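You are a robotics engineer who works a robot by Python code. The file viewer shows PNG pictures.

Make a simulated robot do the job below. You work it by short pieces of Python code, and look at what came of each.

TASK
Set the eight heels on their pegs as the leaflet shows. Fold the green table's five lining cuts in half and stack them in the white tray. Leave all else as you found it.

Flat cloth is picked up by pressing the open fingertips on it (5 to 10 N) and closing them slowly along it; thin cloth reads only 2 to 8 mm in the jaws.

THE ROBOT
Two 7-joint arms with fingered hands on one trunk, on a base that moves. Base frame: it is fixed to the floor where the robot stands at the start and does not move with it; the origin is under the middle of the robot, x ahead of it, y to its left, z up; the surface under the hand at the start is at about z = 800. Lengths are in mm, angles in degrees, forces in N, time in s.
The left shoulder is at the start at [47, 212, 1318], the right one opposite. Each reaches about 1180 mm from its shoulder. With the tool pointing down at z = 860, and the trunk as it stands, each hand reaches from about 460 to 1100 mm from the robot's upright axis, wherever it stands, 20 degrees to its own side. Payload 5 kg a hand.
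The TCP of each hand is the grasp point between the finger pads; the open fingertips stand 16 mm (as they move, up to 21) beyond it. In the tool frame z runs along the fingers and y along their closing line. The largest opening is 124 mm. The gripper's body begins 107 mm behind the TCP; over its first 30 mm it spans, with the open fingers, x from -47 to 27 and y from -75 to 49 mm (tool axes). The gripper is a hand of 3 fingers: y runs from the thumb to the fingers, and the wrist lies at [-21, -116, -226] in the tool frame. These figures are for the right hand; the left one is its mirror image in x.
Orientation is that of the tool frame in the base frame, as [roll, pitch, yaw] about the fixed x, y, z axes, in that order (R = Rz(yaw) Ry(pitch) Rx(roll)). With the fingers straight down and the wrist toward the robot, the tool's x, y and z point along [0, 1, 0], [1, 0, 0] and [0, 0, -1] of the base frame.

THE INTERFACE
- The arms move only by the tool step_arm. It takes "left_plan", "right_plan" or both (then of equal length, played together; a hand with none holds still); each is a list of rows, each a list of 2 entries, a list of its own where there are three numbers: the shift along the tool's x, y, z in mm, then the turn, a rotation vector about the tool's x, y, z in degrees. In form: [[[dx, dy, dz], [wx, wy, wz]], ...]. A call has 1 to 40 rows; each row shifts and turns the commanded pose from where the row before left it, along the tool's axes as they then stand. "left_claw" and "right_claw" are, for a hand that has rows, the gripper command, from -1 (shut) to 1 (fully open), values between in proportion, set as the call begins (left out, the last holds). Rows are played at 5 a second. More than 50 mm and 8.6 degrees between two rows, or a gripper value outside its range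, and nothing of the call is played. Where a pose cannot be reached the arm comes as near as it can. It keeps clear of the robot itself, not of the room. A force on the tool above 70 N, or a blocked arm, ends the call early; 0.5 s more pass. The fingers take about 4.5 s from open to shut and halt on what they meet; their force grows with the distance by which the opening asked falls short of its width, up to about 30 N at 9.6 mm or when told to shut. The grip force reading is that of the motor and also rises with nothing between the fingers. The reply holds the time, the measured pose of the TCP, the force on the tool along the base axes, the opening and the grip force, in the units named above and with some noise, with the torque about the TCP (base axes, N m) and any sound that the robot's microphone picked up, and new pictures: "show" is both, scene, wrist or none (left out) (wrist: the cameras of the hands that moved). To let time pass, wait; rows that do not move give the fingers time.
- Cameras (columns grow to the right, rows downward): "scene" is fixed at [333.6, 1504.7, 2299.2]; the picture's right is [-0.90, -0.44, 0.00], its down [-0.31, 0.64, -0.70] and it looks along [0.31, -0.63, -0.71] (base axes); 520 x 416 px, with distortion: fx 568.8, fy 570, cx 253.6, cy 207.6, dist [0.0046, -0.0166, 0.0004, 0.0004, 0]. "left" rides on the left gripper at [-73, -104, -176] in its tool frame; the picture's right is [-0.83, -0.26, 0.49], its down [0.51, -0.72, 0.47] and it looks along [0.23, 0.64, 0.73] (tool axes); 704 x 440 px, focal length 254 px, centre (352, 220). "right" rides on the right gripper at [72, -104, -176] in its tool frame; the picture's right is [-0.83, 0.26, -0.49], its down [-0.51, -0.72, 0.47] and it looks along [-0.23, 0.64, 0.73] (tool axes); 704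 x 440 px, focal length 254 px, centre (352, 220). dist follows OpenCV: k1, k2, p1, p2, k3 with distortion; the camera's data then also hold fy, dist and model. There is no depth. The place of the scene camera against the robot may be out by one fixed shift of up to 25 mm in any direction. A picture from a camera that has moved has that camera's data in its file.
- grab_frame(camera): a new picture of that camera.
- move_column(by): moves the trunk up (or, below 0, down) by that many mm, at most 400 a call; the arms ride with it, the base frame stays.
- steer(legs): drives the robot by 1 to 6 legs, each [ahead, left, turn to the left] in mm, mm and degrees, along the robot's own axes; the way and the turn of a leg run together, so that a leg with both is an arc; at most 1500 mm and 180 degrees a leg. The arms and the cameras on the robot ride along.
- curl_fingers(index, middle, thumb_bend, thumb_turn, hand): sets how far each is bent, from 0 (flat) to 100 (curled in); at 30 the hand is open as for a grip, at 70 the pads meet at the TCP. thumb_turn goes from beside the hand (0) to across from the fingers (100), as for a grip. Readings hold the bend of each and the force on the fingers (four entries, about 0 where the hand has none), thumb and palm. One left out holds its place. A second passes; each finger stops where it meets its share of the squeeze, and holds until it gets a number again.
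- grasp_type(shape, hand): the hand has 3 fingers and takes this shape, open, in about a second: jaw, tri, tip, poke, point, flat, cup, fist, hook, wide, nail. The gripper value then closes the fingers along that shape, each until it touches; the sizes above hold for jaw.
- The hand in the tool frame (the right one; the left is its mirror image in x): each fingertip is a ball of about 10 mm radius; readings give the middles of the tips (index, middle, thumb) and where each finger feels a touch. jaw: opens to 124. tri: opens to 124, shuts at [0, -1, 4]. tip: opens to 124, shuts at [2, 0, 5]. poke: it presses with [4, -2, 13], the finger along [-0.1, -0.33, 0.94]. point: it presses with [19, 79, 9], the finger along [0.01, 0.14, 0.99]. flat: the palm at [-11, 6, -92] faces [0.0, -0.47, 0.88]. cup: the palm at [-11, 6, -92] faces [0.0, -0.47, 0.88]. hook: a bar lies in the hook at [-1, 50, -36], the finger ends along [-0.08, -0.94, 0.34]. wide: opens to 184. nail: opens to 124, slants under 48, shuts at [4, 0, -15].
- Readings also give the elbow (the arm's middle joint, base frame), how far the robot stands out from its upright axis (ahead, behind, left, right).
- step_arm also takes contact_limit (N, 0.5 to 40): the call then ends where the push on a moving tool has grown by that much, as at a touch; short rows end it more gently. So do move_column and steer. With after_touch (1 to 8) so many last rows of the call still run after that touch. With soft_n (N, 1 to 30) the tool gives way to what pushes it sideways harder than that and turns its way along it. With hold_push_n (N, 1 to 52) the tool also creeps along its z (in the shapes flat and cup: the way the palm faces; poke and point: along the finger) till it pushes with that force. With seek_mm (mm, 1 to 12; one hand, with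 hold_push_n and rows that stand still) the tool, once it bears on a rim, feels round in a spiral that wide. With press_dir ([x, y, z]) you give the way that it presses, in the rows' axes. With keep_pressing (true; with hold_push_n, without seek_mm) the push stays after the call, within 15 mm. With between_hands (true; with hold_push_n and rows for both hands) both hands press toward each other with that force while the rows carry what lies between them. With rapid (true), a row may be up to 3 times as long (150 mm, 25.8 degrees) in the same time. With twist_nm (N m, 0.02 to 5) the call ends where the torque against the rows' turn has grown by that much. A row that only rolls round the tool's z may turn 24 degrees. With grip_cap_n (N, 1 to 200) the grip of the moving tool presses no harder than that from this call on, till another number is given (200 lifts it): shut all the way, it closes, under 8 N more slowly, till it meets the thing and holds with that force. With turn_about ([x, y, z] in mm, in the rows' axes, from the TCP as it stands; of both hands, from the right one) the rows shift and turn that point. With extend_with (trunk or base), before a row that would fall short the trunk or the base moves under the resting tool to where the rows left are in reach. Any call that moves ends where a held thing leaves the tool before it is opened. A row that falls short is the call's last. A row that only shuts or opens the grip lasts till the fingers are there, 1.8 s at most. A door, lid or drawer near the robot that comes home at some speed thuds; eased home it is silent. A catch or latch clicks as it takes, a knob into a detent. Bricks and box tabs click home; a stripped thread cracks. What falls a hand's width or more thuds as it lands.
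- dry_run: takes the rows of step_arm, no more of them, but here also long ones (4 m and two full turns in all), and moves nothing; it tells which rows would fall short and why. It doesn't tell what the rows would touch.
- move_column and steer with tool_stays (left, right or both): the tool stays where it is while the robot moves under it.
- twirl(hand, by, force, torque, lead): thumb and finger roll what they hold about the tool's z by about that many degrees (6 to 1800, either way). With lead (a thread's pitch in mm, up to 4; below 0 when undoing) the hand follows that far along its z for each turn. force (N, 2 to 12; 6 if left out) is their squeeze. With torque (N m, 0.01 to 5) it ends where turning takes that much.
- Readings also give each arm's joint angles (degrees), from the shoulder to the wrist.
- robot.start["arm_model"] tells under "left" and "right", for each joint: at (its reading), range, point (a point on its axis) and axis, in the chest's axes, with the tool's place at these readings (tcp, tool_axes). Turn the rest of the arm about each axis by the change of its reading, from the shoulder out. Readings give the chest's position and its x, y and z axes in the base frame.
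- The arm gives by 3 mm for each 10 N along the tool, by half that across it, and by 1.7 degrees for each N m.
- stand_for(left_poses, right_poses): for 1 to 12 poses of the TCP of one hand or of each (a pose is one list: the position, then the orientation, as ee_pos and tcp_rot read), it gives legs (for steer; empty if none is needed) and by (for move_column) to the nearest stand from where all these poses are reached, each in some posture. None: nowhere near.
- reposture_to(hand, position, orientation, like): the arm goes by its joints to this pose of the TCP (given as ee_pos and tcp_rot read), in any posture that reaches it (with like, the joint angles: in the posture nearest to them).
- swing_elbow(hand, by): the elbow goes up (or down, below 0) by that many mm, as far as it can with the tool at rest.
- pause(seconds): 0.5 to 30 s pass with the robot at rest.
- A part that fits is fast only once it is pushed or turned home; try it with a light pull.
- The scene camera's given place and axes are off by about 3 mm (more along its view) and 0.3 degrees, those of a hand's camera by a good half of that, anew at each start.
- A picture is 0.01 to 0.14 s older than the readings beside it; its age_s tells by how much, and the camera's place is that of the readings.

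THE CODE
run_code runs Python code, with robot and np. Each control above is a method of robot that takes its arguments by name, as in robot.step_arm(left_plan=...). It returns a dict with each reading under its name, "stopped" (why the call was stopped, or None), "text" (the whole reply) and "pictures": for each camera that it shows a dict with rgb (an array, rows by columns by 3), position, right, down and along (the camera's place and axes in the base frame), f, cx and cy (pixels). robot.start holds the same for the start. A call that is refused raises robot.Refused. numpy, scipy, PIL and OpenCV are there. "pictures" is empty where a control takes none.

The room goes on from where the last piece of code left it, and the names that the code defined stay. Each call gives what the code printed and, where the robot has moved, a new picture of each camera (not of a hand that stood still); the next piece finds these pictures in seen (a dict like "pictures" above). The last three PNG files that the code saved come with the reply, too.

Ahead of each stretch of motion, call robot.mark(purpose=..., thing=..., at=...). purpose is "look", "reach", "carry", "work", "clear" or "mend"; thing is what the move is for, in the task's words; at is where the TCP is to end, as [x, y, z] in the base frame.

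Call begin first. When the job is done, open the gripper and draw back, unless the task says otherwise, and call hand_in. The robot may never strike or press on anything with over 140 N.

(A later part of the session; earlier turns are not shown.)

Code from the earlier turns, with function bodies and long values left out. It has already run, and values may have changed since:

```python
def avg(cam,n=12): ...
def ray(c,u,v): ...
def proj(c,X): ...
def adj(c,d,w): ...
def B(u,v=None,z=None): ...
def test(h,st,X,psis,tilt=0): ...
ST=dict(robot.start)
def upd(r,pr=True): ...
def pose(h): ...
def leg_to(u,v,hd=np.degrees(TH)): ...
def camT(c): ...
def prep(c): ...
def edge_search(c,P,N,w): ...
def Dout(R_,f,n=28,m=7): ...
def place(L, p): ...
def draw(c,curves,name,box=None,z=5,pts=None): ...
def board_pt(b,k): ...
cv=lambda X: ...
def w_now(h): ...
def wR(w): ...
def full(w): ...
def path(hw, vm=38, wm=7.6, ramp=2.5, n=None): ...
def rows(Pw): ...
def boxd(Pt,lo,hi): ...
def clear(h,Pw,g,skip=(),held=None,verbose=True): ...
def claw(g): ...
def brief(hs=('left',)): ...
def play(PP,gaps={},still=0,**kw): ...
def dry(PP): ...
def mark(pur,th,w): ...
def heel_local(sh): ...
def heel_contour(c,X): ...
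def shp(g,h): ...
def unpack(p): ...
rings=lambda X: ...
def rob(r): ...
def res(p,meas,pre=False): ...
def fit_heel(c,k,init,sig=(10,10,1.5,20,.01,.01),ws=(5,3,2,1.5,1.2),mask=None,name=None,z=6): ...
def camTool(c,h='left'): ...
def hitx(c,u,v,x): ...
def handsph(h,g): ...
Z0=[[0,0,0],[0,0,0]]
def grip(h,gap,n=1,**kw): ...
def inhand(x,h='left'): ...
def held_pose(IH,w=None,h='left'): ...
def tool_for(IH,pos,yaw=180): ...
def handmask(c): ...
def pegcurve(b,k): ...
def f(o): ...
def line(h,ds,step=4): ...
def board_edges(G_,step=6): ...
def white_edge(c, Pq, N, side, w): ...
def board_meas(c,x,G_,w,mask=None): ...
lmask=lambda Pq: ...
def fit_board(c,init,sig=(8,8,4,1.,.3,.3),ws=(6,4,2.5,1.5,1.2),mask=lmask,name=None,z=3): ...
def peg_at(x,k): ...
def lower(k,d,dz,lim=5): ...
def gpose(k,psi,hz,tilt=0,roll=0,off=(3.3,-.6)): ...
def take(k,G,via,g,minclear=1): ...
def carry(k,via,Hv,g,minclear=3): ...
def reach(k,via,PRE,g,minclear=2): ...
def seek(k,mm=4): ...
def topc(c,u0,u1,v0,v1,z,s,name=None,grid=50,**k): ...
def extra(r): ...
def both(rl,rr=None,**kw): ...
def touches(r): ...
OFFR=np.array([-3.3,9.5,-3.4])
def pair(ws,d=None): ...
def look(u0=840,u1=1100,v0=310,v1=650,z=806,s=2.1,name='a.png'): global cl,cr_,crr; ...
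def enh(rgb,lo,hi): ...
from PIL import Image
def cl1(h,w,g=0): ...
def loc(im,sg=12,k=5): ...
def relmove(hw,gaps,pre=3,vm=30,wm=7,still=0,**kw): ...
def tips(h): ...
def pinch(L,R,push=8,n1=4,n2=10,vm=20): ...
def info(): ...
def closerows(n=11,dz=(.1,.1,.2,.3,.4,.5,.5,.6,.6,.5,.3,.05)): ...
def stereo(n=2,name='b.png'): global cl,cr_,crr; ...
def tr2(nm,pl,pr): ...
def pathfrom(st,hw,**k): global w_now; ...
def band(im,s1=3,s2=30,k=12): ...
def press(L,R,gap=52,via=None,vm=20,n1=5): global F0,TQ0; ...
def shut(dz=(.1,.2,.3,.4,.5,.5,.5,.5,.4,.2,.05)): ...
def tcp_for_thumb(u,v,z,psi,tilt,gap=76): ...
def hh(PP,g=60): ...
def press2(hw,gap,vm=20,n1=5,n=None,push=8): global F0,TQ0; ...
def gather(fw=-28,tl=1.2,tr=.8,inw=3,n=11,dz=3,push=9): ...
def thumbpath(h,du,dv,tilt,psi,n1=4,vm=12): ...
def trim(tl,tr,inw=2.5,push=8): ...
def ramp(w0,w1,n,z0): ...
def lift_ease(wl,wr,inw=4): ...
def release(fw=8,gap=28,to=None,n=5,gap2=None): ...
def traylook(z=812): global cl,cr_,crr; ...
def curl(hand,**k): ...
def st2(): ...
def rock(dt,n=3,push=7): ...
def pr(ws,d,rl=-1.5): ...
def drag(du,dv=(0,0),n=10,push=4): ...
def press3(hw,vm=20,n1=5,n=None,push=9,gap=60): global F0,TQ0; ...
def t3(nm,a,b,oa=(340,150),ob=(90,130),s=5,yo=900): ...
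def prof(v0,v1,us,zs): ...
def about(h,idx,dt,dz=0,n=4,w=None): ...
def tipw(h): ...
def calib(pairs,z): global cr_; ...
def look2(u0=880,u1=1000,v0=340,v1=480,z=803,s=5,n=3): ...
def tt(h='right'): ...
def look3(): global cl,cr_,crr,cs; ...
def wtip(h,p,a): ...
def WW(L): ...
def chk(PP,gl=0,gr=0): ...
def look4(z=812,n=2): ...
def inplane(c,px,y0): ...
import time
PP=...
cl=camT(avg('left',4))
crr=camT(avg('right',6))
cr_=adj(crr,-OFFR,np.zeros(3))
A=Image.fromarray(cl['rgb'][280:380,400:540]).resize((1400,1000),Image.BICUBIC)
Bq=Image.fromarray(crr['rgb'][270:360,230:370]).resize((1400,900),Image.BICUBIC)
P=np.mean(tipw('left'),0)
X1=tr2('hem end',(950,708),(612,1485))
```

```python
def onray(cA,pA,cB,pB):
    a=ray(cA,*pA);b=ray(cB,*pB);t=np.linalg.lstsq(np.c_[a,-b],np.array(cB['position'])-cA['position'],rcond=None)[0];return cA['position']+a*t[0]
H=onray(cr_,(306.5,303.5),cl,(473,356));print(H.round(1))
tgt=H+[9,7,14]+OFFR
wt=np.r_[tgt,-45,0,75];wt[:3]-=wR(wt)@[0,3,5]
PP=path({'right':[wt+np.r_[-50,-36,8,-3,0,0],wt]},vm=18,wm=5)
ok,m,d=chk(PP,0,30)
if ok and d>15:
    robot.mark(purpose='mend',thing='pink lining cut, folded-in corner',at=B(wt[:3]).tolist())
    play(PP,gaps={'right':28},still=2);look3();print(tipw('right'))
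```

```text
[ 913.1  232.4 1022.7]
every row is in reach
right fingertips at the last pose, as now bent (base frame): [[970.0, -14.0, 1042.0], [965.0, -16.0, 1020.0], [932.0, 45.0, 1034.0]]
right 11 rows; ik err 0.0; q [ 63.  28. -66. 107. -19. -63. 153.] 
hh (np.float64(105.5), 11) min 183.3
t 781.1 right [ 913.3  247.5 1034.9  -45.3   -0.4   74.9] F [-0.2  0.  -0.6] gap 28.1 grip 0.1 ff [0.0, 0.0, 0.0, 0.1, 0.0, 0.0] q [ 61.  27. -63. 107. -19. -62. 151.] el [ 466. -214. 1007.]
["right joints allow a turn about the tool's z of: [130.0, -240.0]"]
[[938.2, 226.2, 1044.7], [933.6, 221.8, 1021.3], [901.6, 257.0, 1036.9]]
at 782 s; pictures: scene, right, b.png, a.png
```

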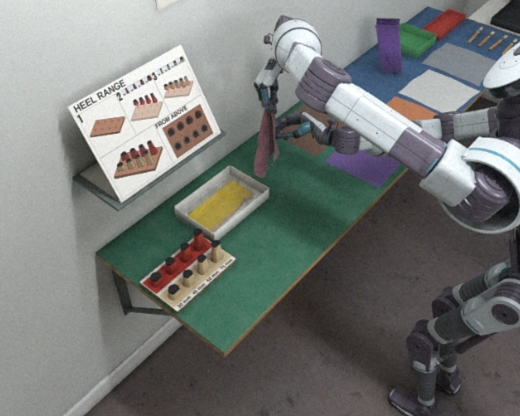

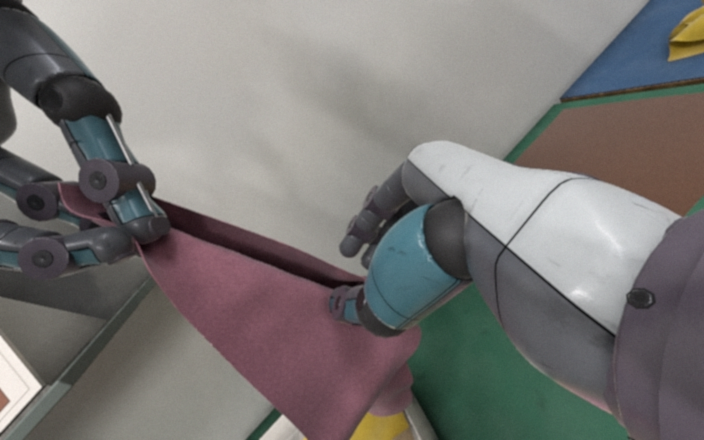

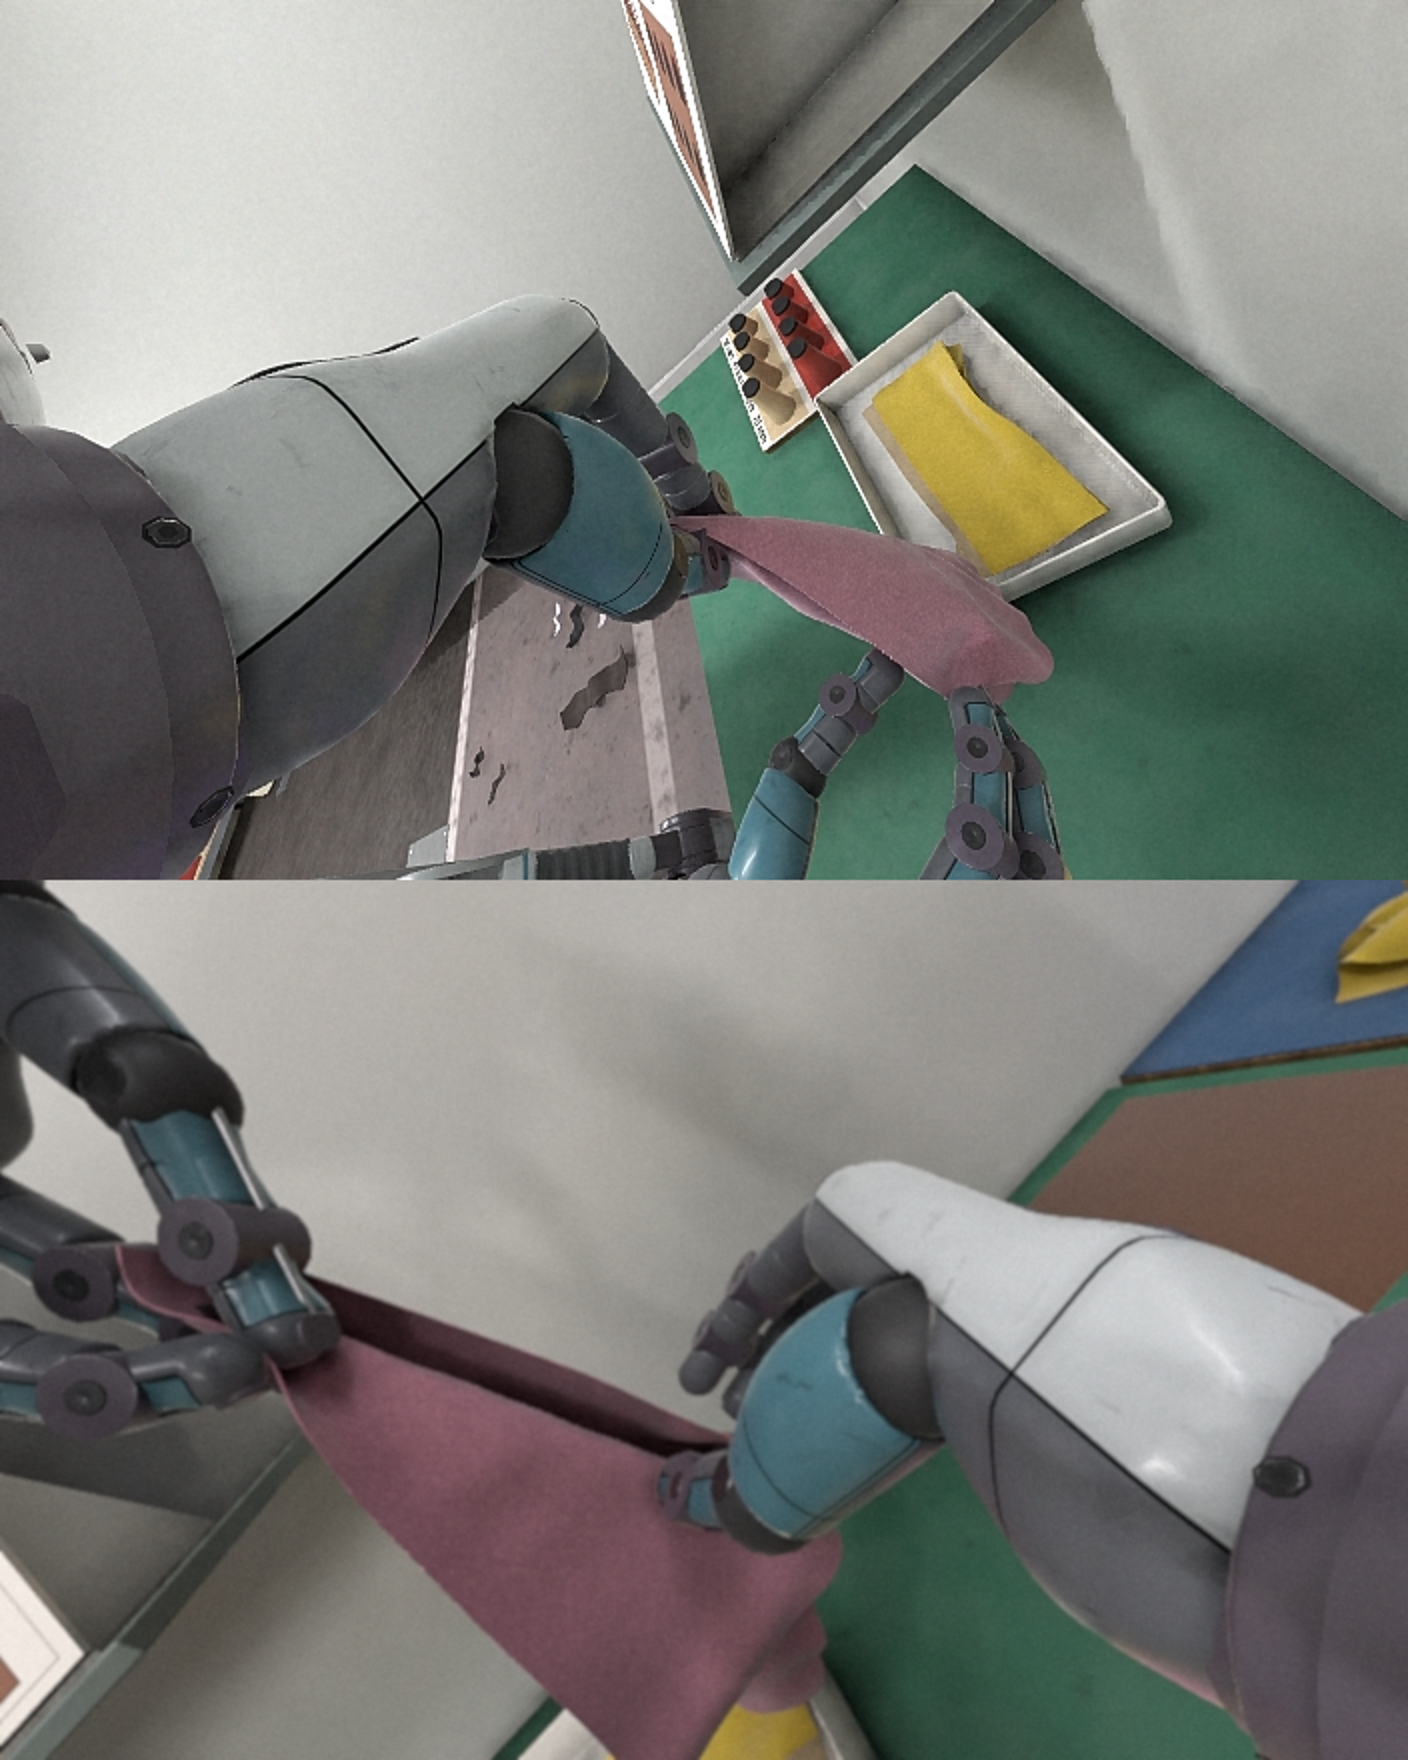

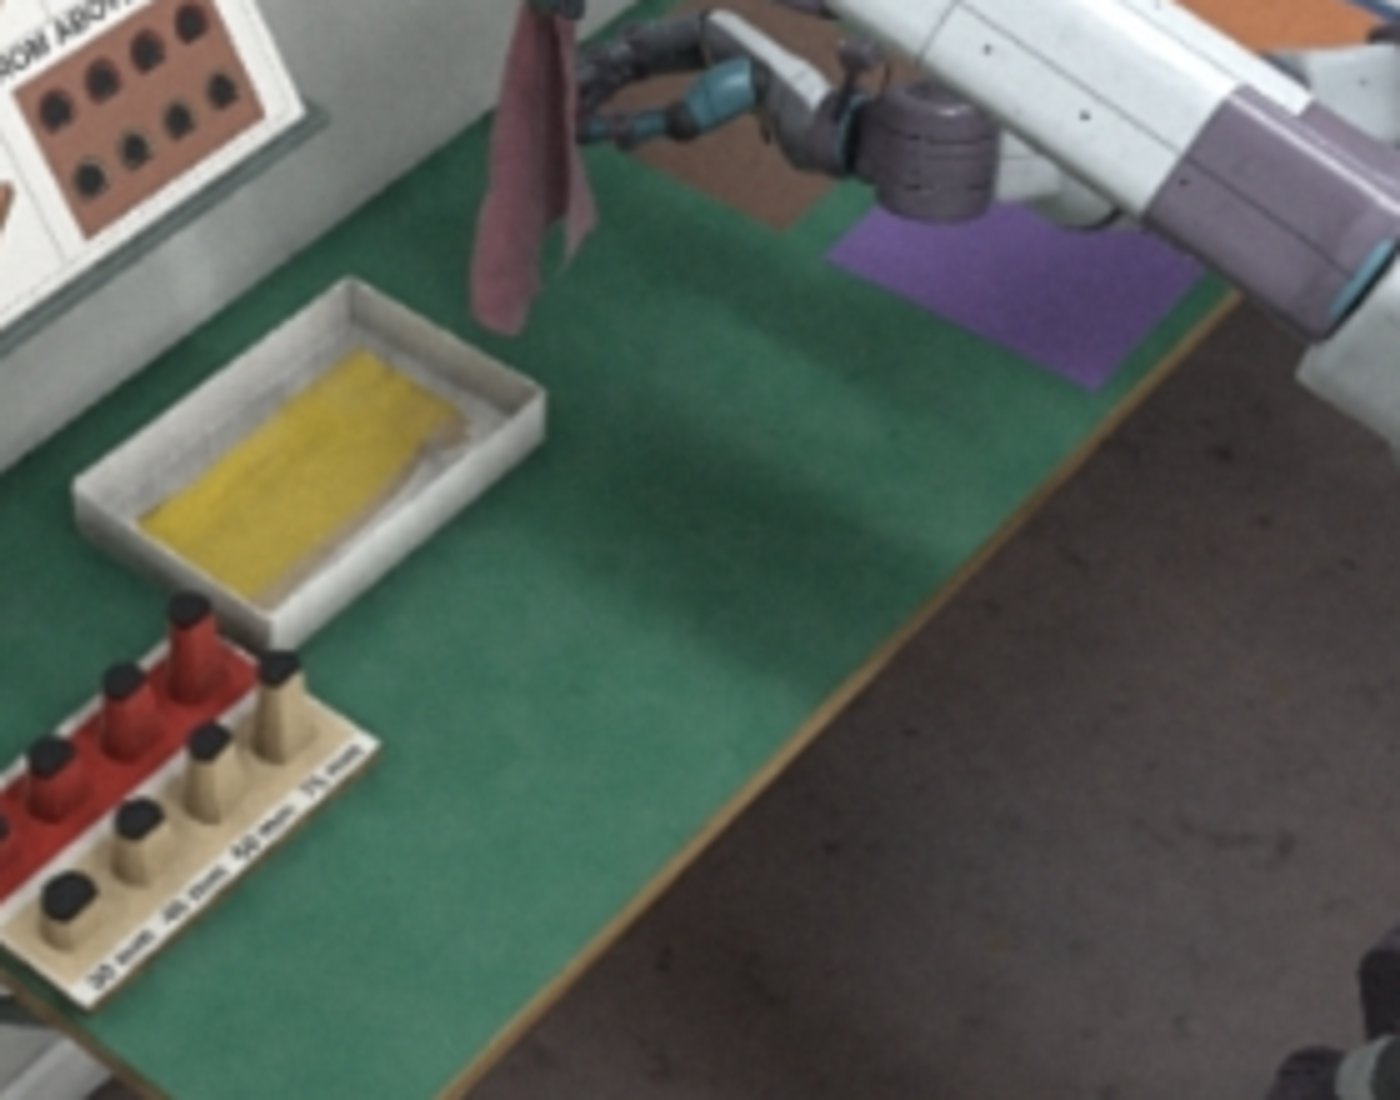

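```python
cl=camT(avg('left',4));crr=camT(avg('right',4));cr_=adj(crr,-OFFR,np.zeros(3))
tips=np.array(tipw('right'))
print('tips in left cam (2x)',(proj(cl,tips)*2).round(),'in right',(proj(cr_,tips)*2+[0,880]).round())
print('left thumb in right cam',(proj(cr_,np.array(tipw('left')[2]))*2+[0,880]).round())
A=Image.fromarray(cl['rgb'][290:400,400:540]).resize((1400,1100),Image.BICUBIC)
Bq=Image.fromarray(crr['rgb'][230:320,280:420]).resize((1400,900),Image.BICUBIC)
Image.fromarray(np.vstack([enh(np.array(A),30,170),enh(np.array(Bq),5,150)])).save('a.png')
```

```text
tips in left cam (2x) [[ 997.  725.]
 [1010.  741.]
 [ 902.  687.]] in right [[ 697. 1375.]
 [ 741. 1400.]
 [ 685. 1480.]]
left thumb in right cam [ 263. 1353.]
at 782 s; pictures: a.png
```

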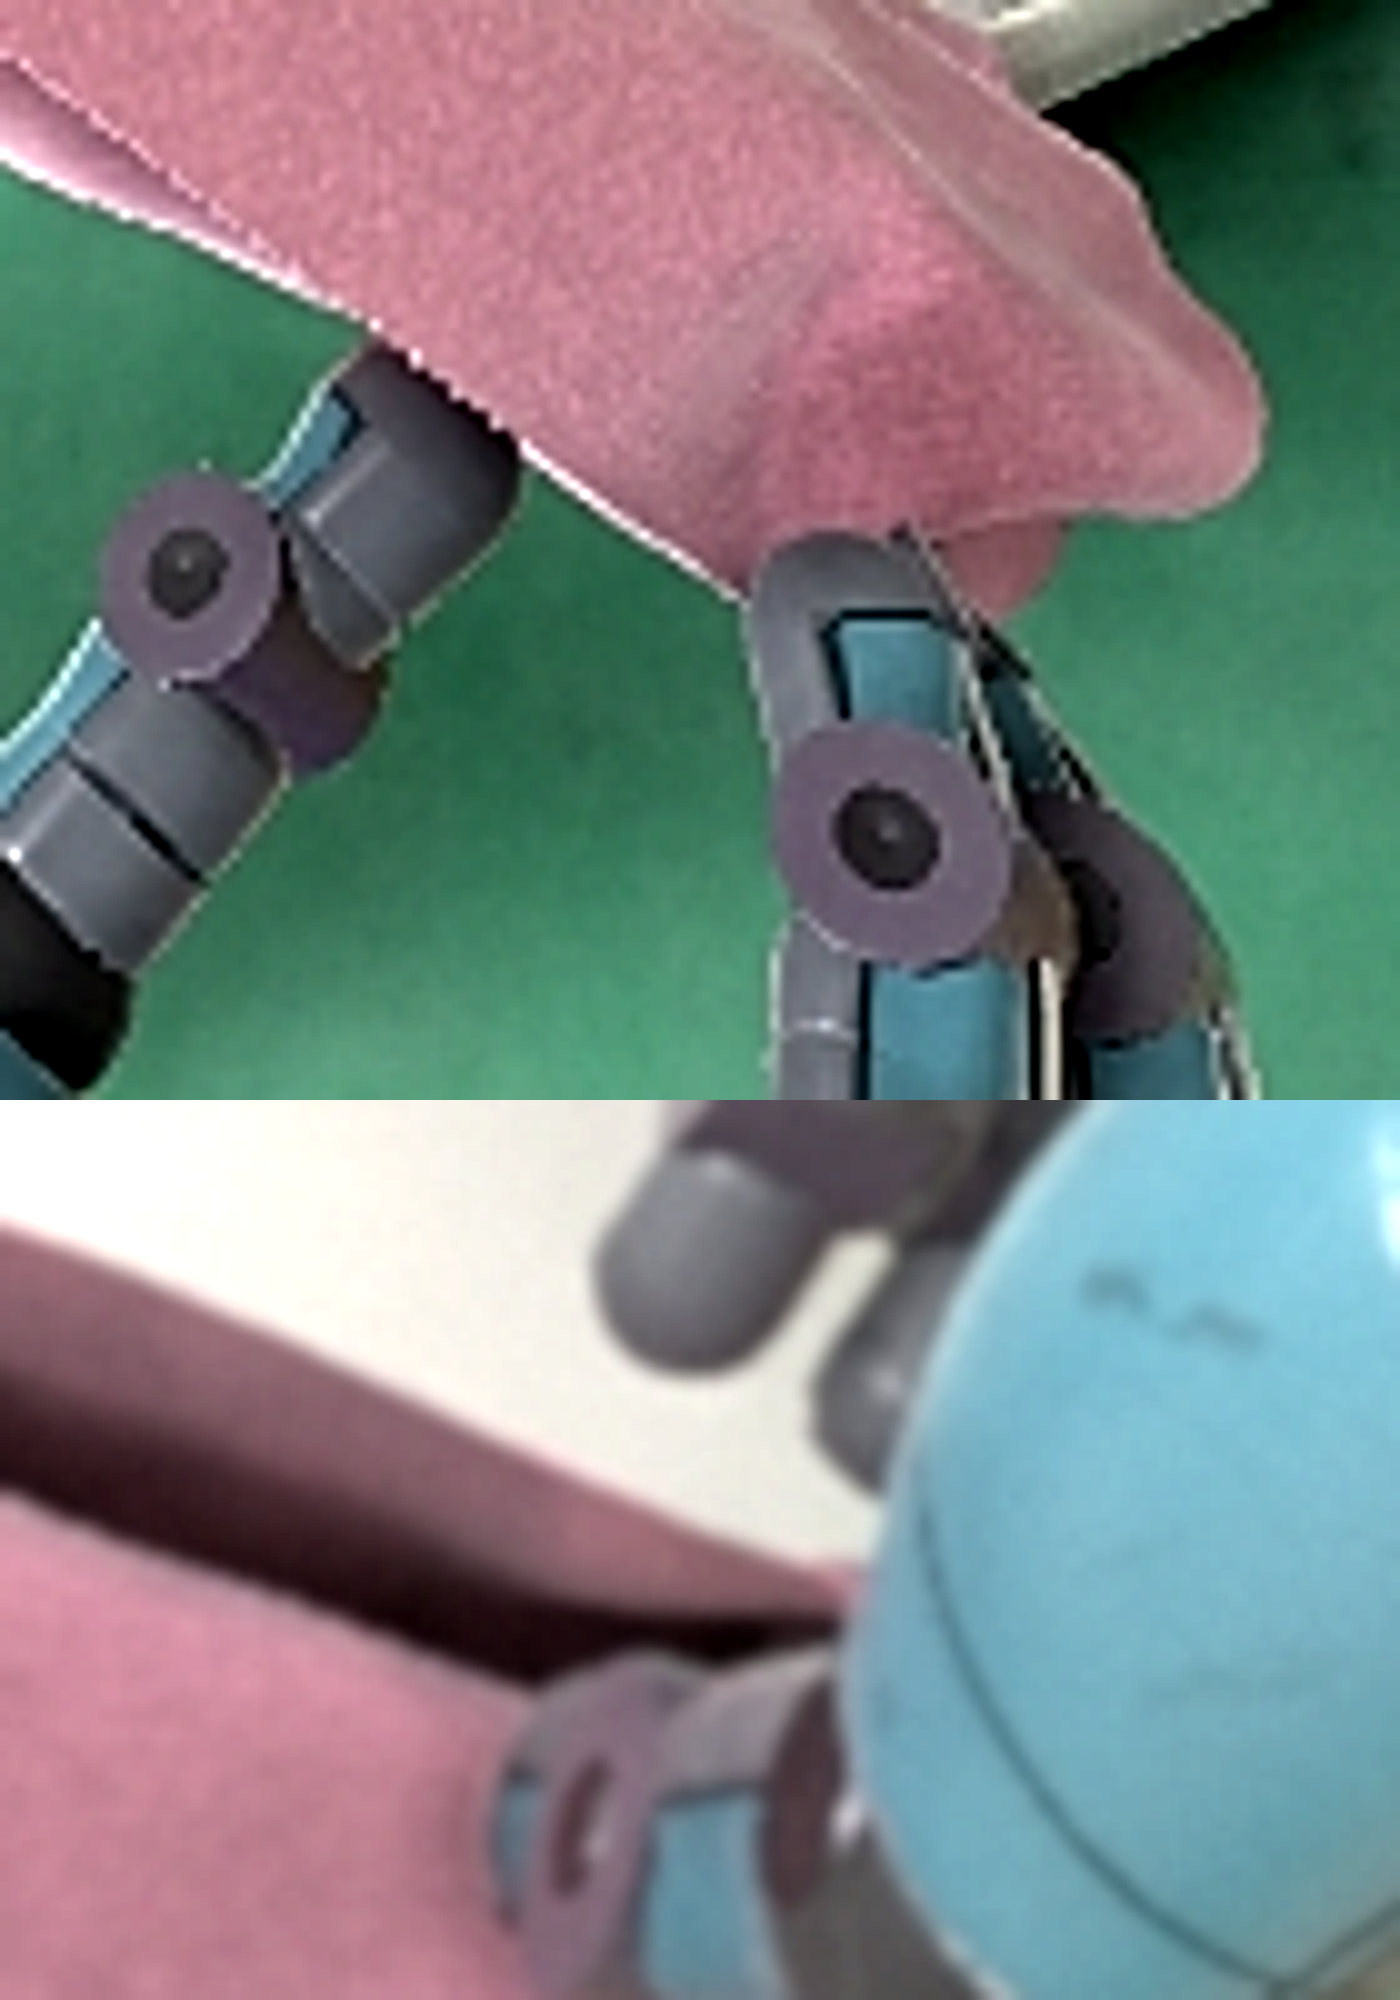

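```python
from scipy.optimize import least_squares
def fitd(obsL,obsR):
    tr_=np.array(tipw('right'));tl_=np.array(tipw('left'))
    def f(d):
        c2=dict(cr_,position=cr_['position']+d)
        return np.concatenate([proj(cl,tr_[i]+d)-np.array(p) for i,p in obsL]+[proj(c2,tl_[i])-np.array(p) for i,p in obsR]+[d*.02])
    s=least_squares(f,np.zeros(3));print('d',s.x.round(1),s.fun.round(1));return s.x
d_=fitd([(0,(482.5,350.5)),(2,(443.5,334))],[(2,(152,229))])
c2=dict(cr_,position=cr_['position']+d_)
wr=w_now('right');Rr=wR(wr);o=wr[:3]-OFFR+d_
def line_pt(cA,pA,cB,q1,q2):
    n=np.cross(ray(cB,*q1),ray(cB,*q2));a=ray(cA,*pA);t=n@(cB['position']-cA['position'])/(n@a);return cA['position']+a*t
for p in((420,311),(440,324),(460,340),(473,349)):
    X=line_pt(cl,p,c2,(280,242.3),(355,274.5));print(X.round(),(Rr.T@(X-o)).round(1))
print(ST['right_fingertips'])
```

```text
d [-3.3  9.6  4.7] [ 4.3  1.6 -1.3  0.7  1.9 -1.9 -0.1  0.2  0.1]
[ 922.  269. 1120.] [79.8 -9.3  0.3]
[ 921.  262. 1090.] [49.7 -4.6  2.9]
[ 918.  253. 1053.] [11.8 -0.   4. ]
[ 917.  246. 1028.] [-14.2   3.7   5.7]
[[8.0, 23.6, 4.9], [-16.2, 23.5, 4.9], [-0.7, -24.0, 3.1]]
at 782 s; pictures: none, as the robot has not moved
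```

```python
R_=[[[0,5,0],[0,0,0]],[[0,4,3],[0,0,0]],[[0,1,6],[0,0,0]],[[0,0,5],[0,0,0]],Z0,Z0]
r=upd(robot.step_arm(right_plan=R_));brief(['right'])
def zoomLR():
    global cl,crr,cr_
    cl=camT(avg('left',2));crr=camT(avg('right',3));cr_=adj(crr,-OFFR,np.zeros(3))
    A=Image.fromarray(cl['rgb'][280:390,400:540]).resize((1400,1100),Image.BICUBIC)
    Bq=Image.fromarray(crr['rgb'][230:320,280:420]).resize((1400,900),Image.BICUBIC)
    Image.fromarray(np.vstack([enh(np.array(A),30,170),enh(np.array(Bq),5,150)])).save('a.png')
zoomLR()
```

```text
t 783.4 right [ 930.2  249.7 1031.5  -45.3   -0.4   74.9] F [ 0.1  0.1 -0.5] gap 28.1 grip 0.0 ff [0.0, 0.0, 0.1, 0.0, 0.0, 0.0] q [ 61.  26. -62. 105. -19. -61. 150.] el [ 470. -206. 1007.]
at 784 s; pictures: scene, right, a.png
```

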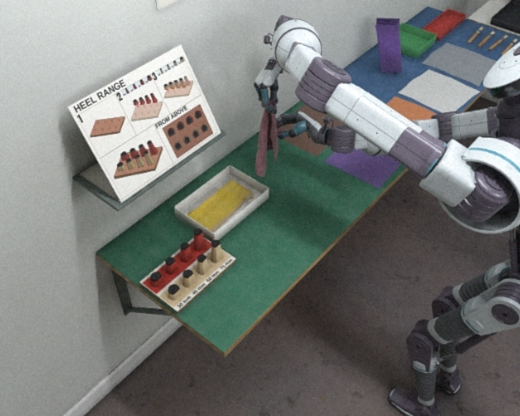

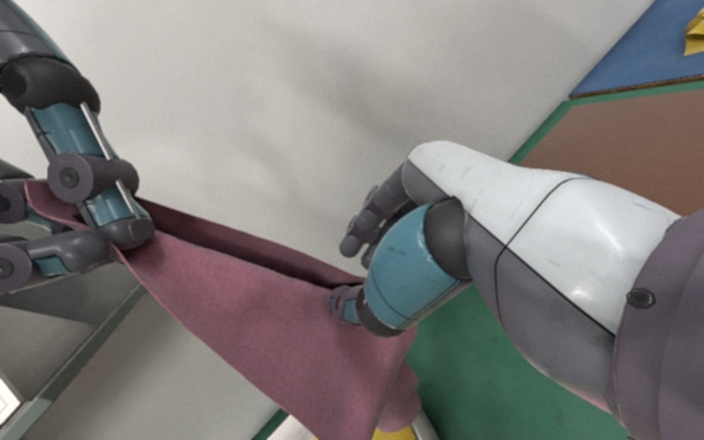

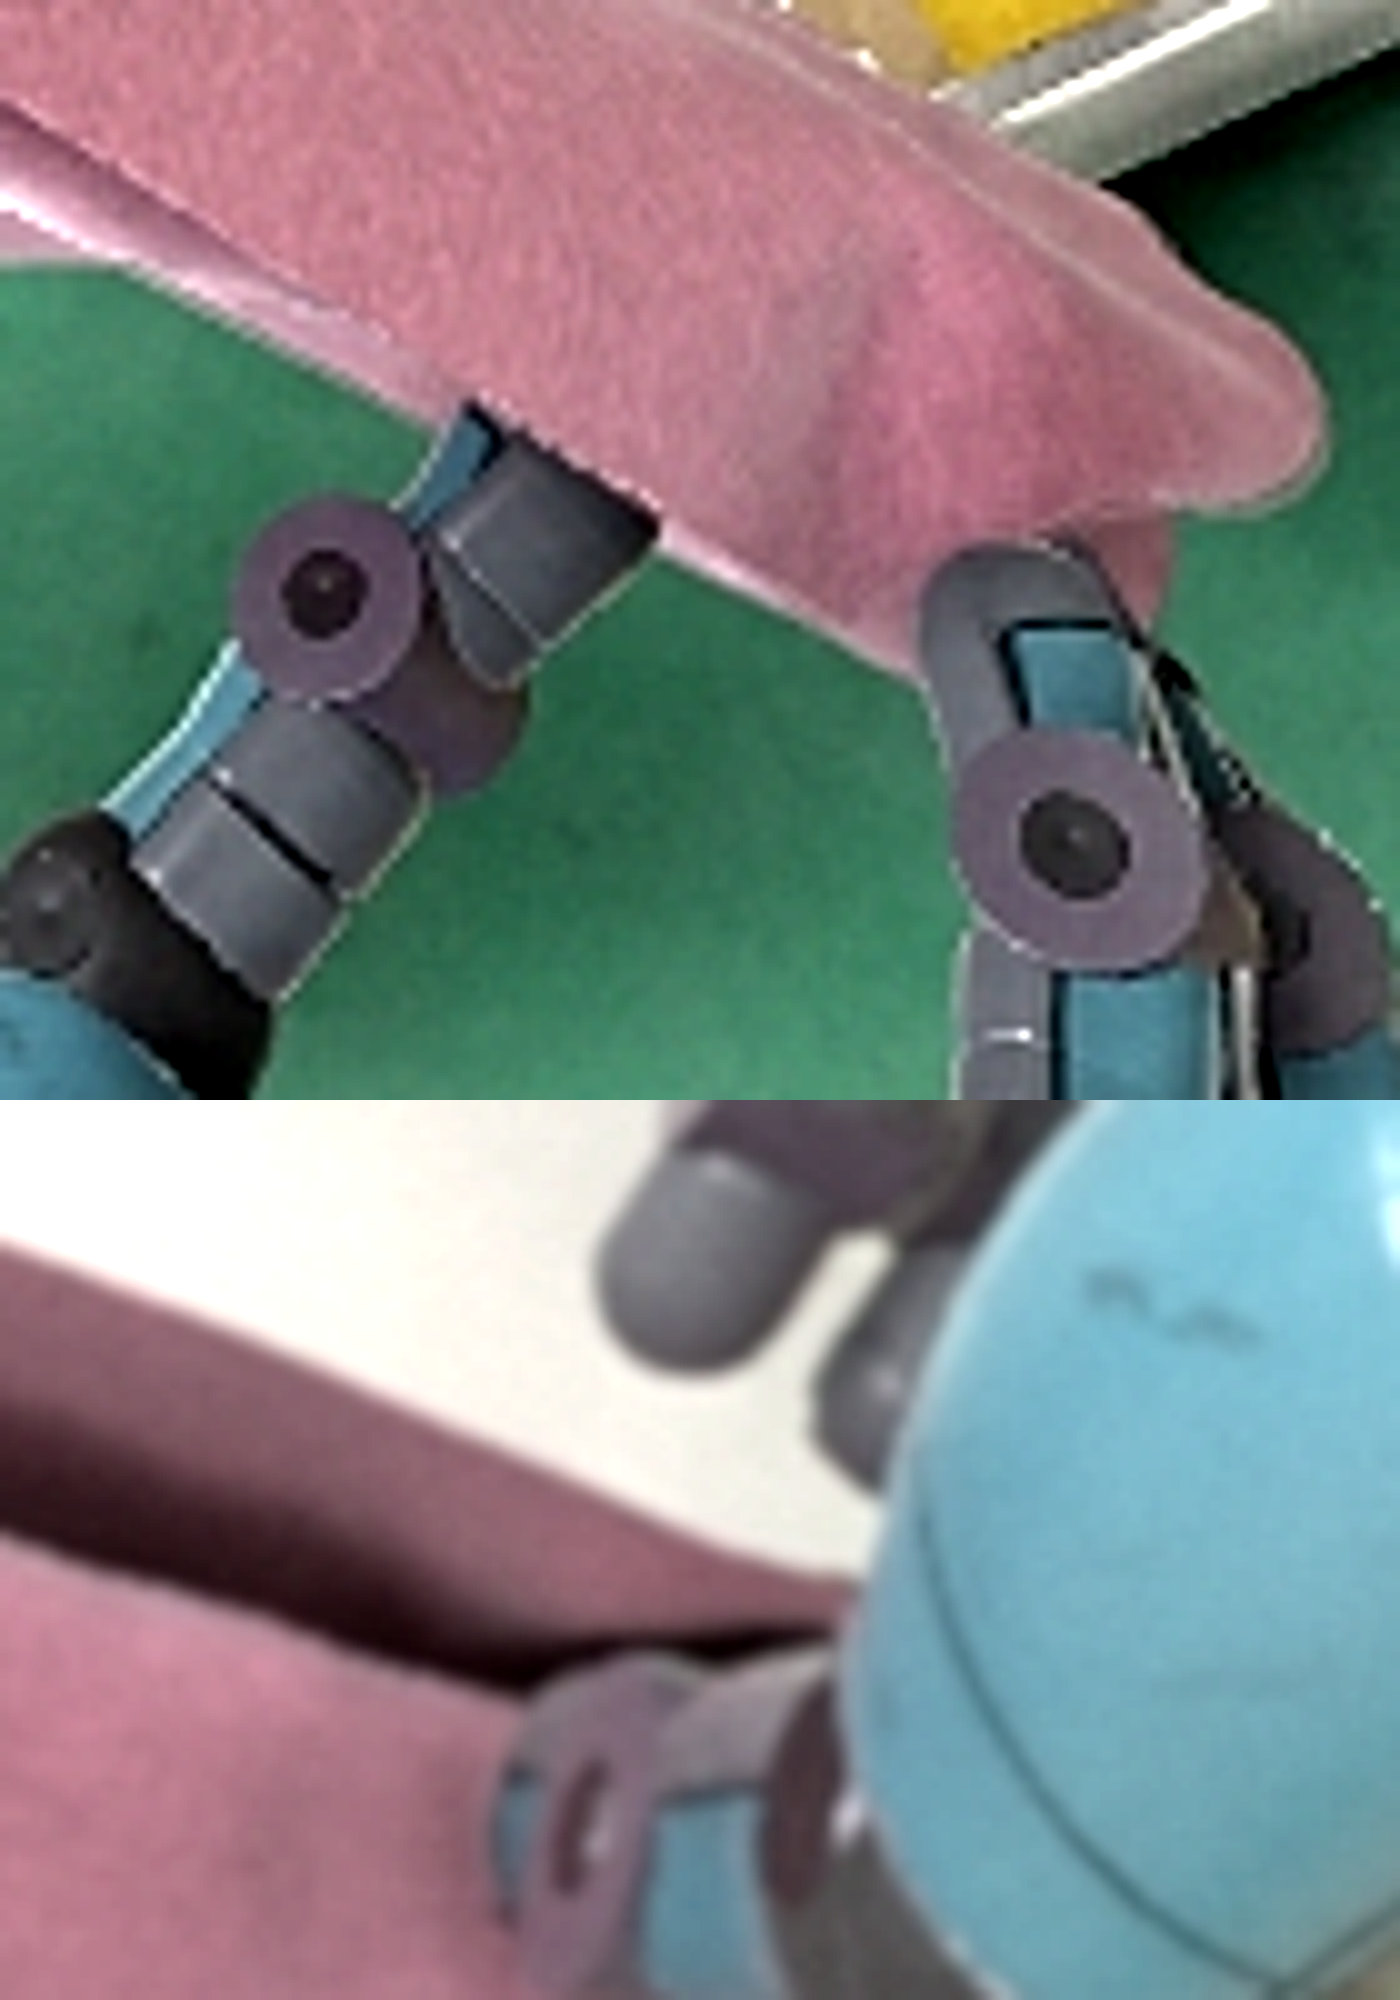

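```python
c2=dict(cr_,position=cr_['position']+d_)
wr=w_now('right');Rr=wR(wr);o=wr[:3]-OFFR+d_
for p in((420,302.7),(440,315.5),(450,321.7),(465,331)):
    X=line_pt(cl,p,c2,(280,243.8),(350,276.3));print(X.round(),(Rr.T@(X-o)).round(1))
print(proj(cl,np.array(tipw('right'))+d_))
```

```text
[ 929.  271. 1130.] [ 90.8 -15.9  -9.7]
[ 929.  265. 1100.] [ 61.1 -12.   -6.4]
[ 928.  262. 1084.] [44.9 -9.8 -4.5]
[ 928.  257. 1058.] [18.4 -6.2 -1.4]
[[504.16493893 342.77264379]
 [510.46783549 351.50920969]
 [456.28948917 326.61947136]]
at 784 s; pictures: none, as the robot has not moved
```

```python
r=upd(robot.step_arm(right_plan=[[[0,0,5],[0,0,0]],[[0,-1,4],[0,0,0]]]))
r=upd(robot.step_arm(right_plan=[Z0]*8,right_claw=-1,grip_cap_n=10));brief(['right']);print(ST['right_fingertips'])
zoomLR()
print(np.linalg.norm(np.mean(tipw('right'),0)+d_-np.mean(tipw('left'),0)))
```

```text
t 788.6 right [ 936.   256.5 1028.8  -44.9    0.    74.9] F [ 0.1  0.4 -0.6] gap 0.0 grip 10.1 ff [0.1, 0.0, 0.0, 0.0, 0.0, 0.0] q [ 62.  25. -63. 103. -19. -60. 151.] el [ 476. -199. 1007.]
[[7.6, 5.7, 5.9], [-15.0, 3.2, 4.6], [0.2, -8.0, 3.9]]
149.43427591941278
at 789 s; pictures: scene, right, a.png
```

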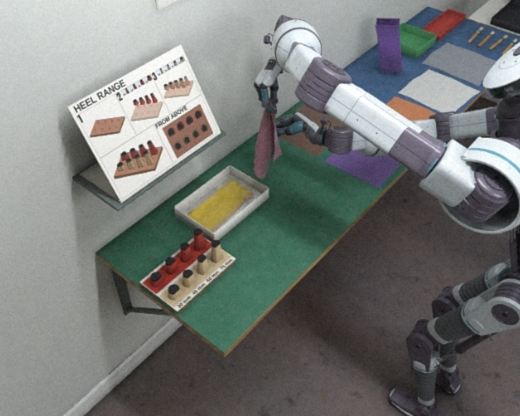

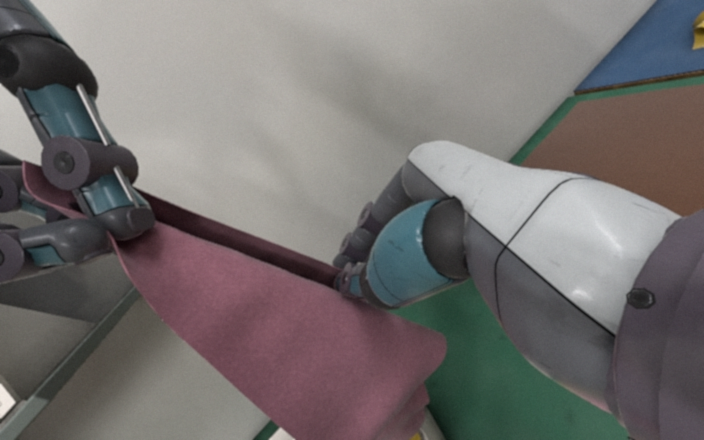

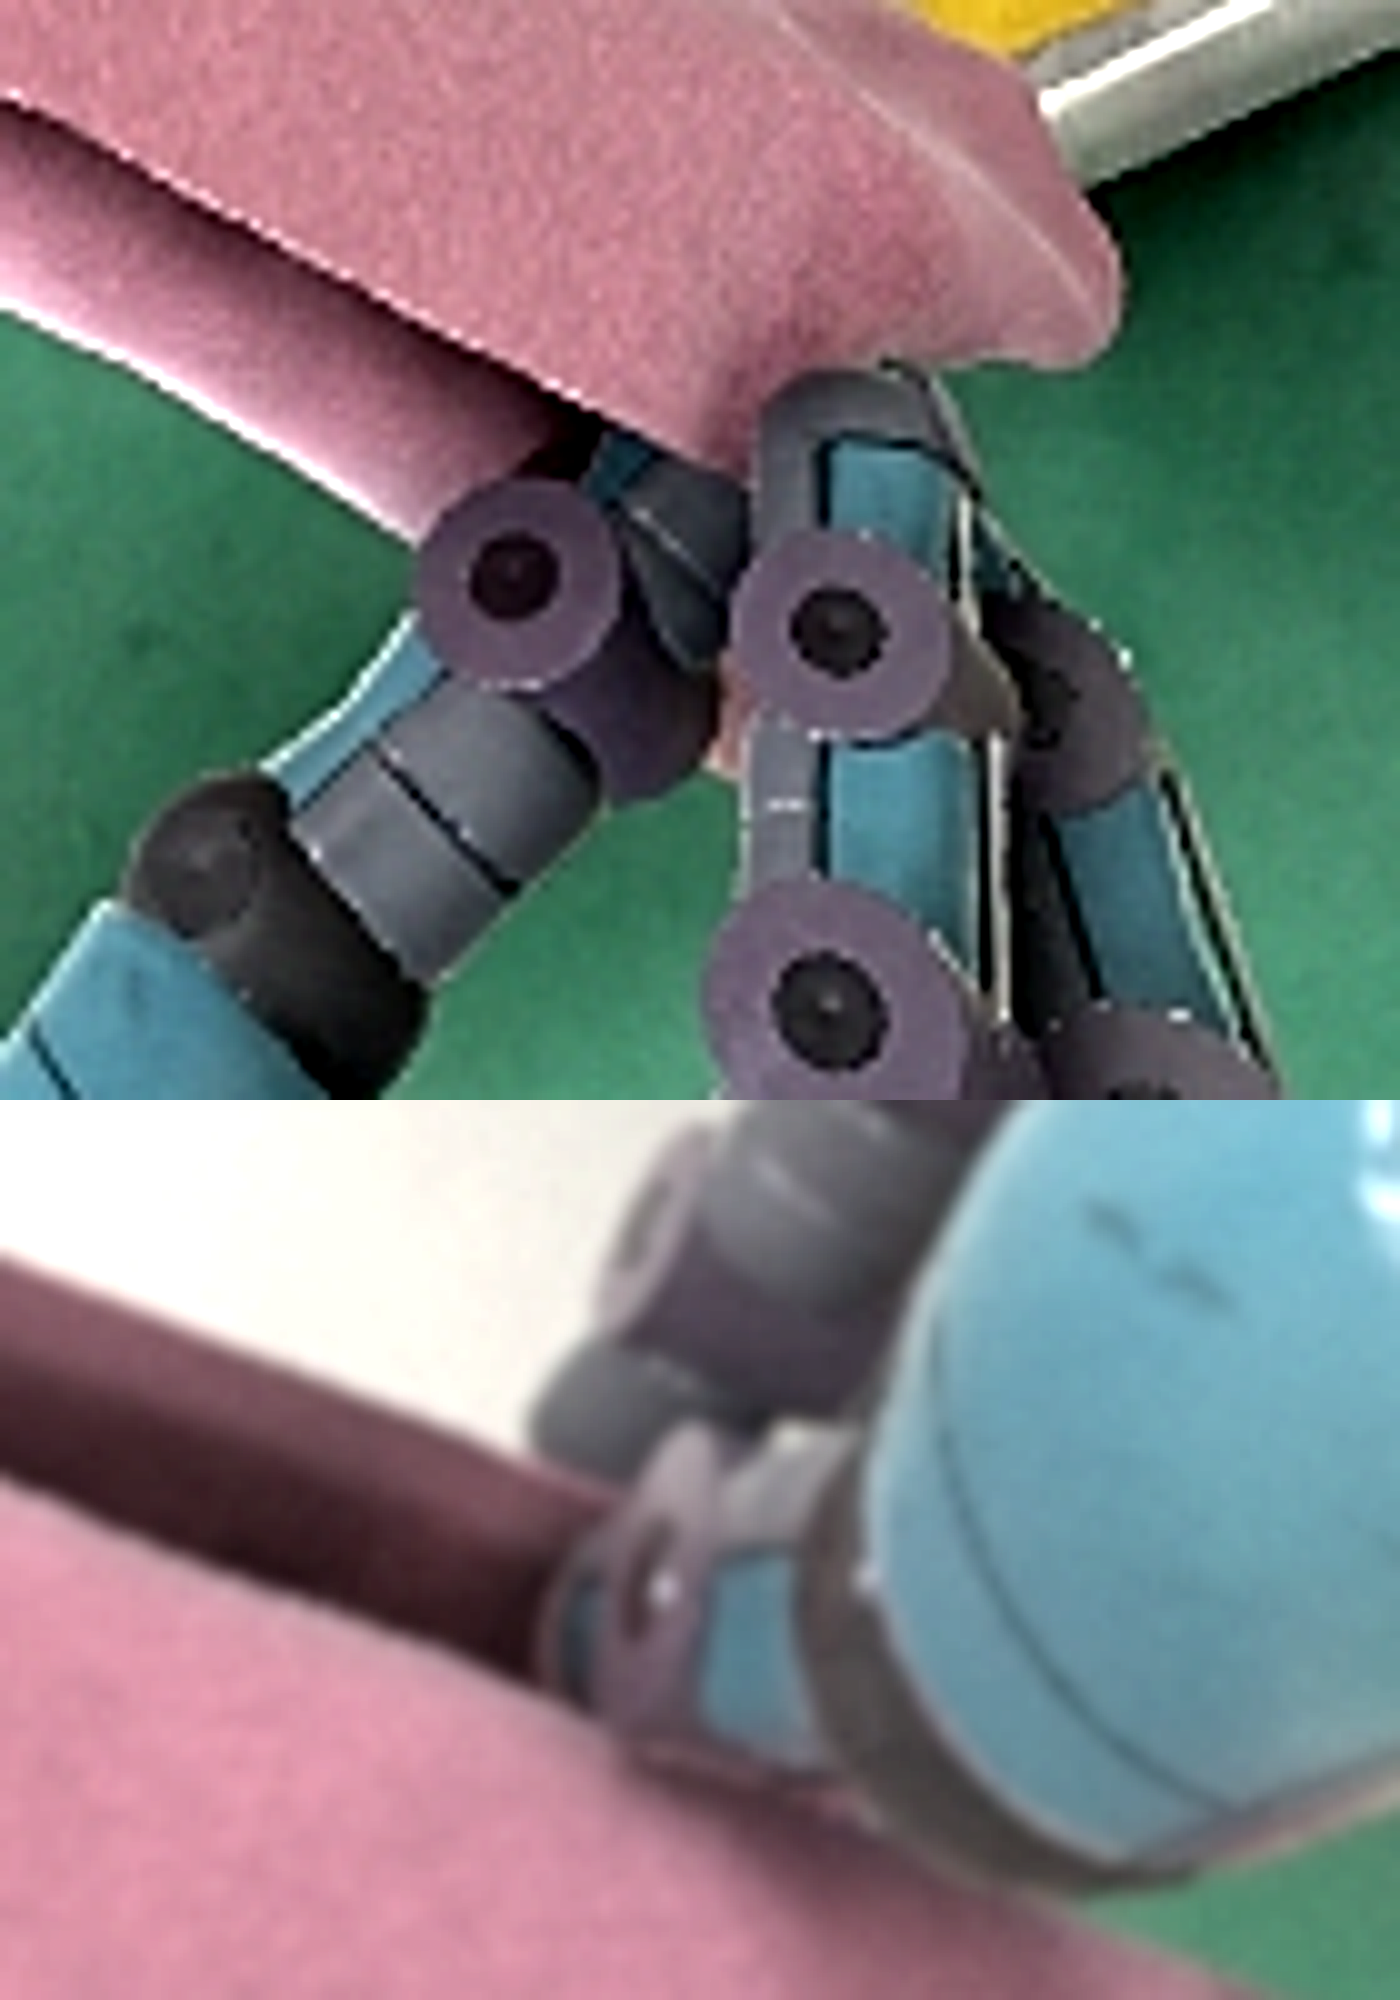

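```python
tR=np.array([0,-2,5.0])
PL=np.mean([tipw('left')[2],np.mean(tipw('left')[:2],0)],0);wr=w_now('right');PR=wr[:3]-OFFR+wR(wr)@tR
print(PL,PR,np.linalg.norm(PL-PR))
dv=PR-PL;el0=np.arcsin(dv[2]/np.linalg.norm(dv));az0=np.arctan2(dv[1],dv[0]);L0=np.linalg.norm(dv)
L=[]
for s in np.linspace(0,1,6)[1:]:
    pl_=PL+(np.array([780,283,1085])-PL)*np.array([s,s,s**1.6])
    el=el0+(np.radians(8)-el0)*s;az=az0+(-np.pi/2-az0)*min(1,s*1.3);Ls=L0+(156-L0)*s
    pr_=pl_+Ls*np.array([np.cos(el)*np.cos(az),np.cos(el)*np.sin(az),np.sin(el)])
    L.append((pl_,[92-92*s,4+8*s,14-26*min(1,s*1.3)],pr_,[-45+50*s,12*s,75-60*s]))
PP=path(WW(L),vm=18,wm=5.5)
ok,m,d=chk(PP)
if ok and d>12 and m>15:
    robot.mark(purpose='mend',thing='pink lining cut',at=B(PP['left'][-1][:3]).tolist())
    play(PP,still=3);look3()
```

```text
[ 898.075  300.675 1170.475] [ 941.29948707  251.86657891 1030.89747746] 154.05357201604681
every row is in reach
left fingertips at the last pose, as now bent (base frame): [[831.0, 70.0, 1087.0], [837.0, 95.0, 1084.0], [821.0, 84.0, 1085.0]]
right fingertips at the last pose, as now bent (base frame): [[796.0, -52.0, 1106.0], [789.0, -74.0, 1101.0], [780.0, -57.0, 1103.0]]
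left 21 rows; ik err 0.0; q [ 139.   44. -132.  128.   37.  -54.  114.] 
right 21 rows; ik err 0.0; q [ 95.  50. -78. 127.  39. -71.  83.] 
hh (np.float64(36.8), 14) min 117.2
t 793.5 left [ 780.6  284.1 1089.9   -0.    12.1  -11.7] F [-0.2 -0.6  0.4] gap 0.0 grip 15.0 ff [0.0, 0.1, 0.0, 0.0, 0.1, 0.0] q [ 134.   47. -125.  128.   37.  -57.  109.] el [ 484.  731. 1448.]
t 793.5 right [ 776.8  137.3 1108.1    4.8   11.8   14.9] F [-0.5  0.1 -0.5] gap 0.0 grip 10.1 ff [0.0, 0.0, 0.0, 0.0, 0.1, 0.1] q [ 95.  50. -78. 128.  40. -71.  84.] el [ 485. -365. 1247.]
["left joints allow a turn about the tool's z of: [50.0, -90.0]", "right joints allow a turn about the tool's z of: [90.0, -240.0]"]
at 794 s; pictures: scene, right, left, b.png, a.png
```

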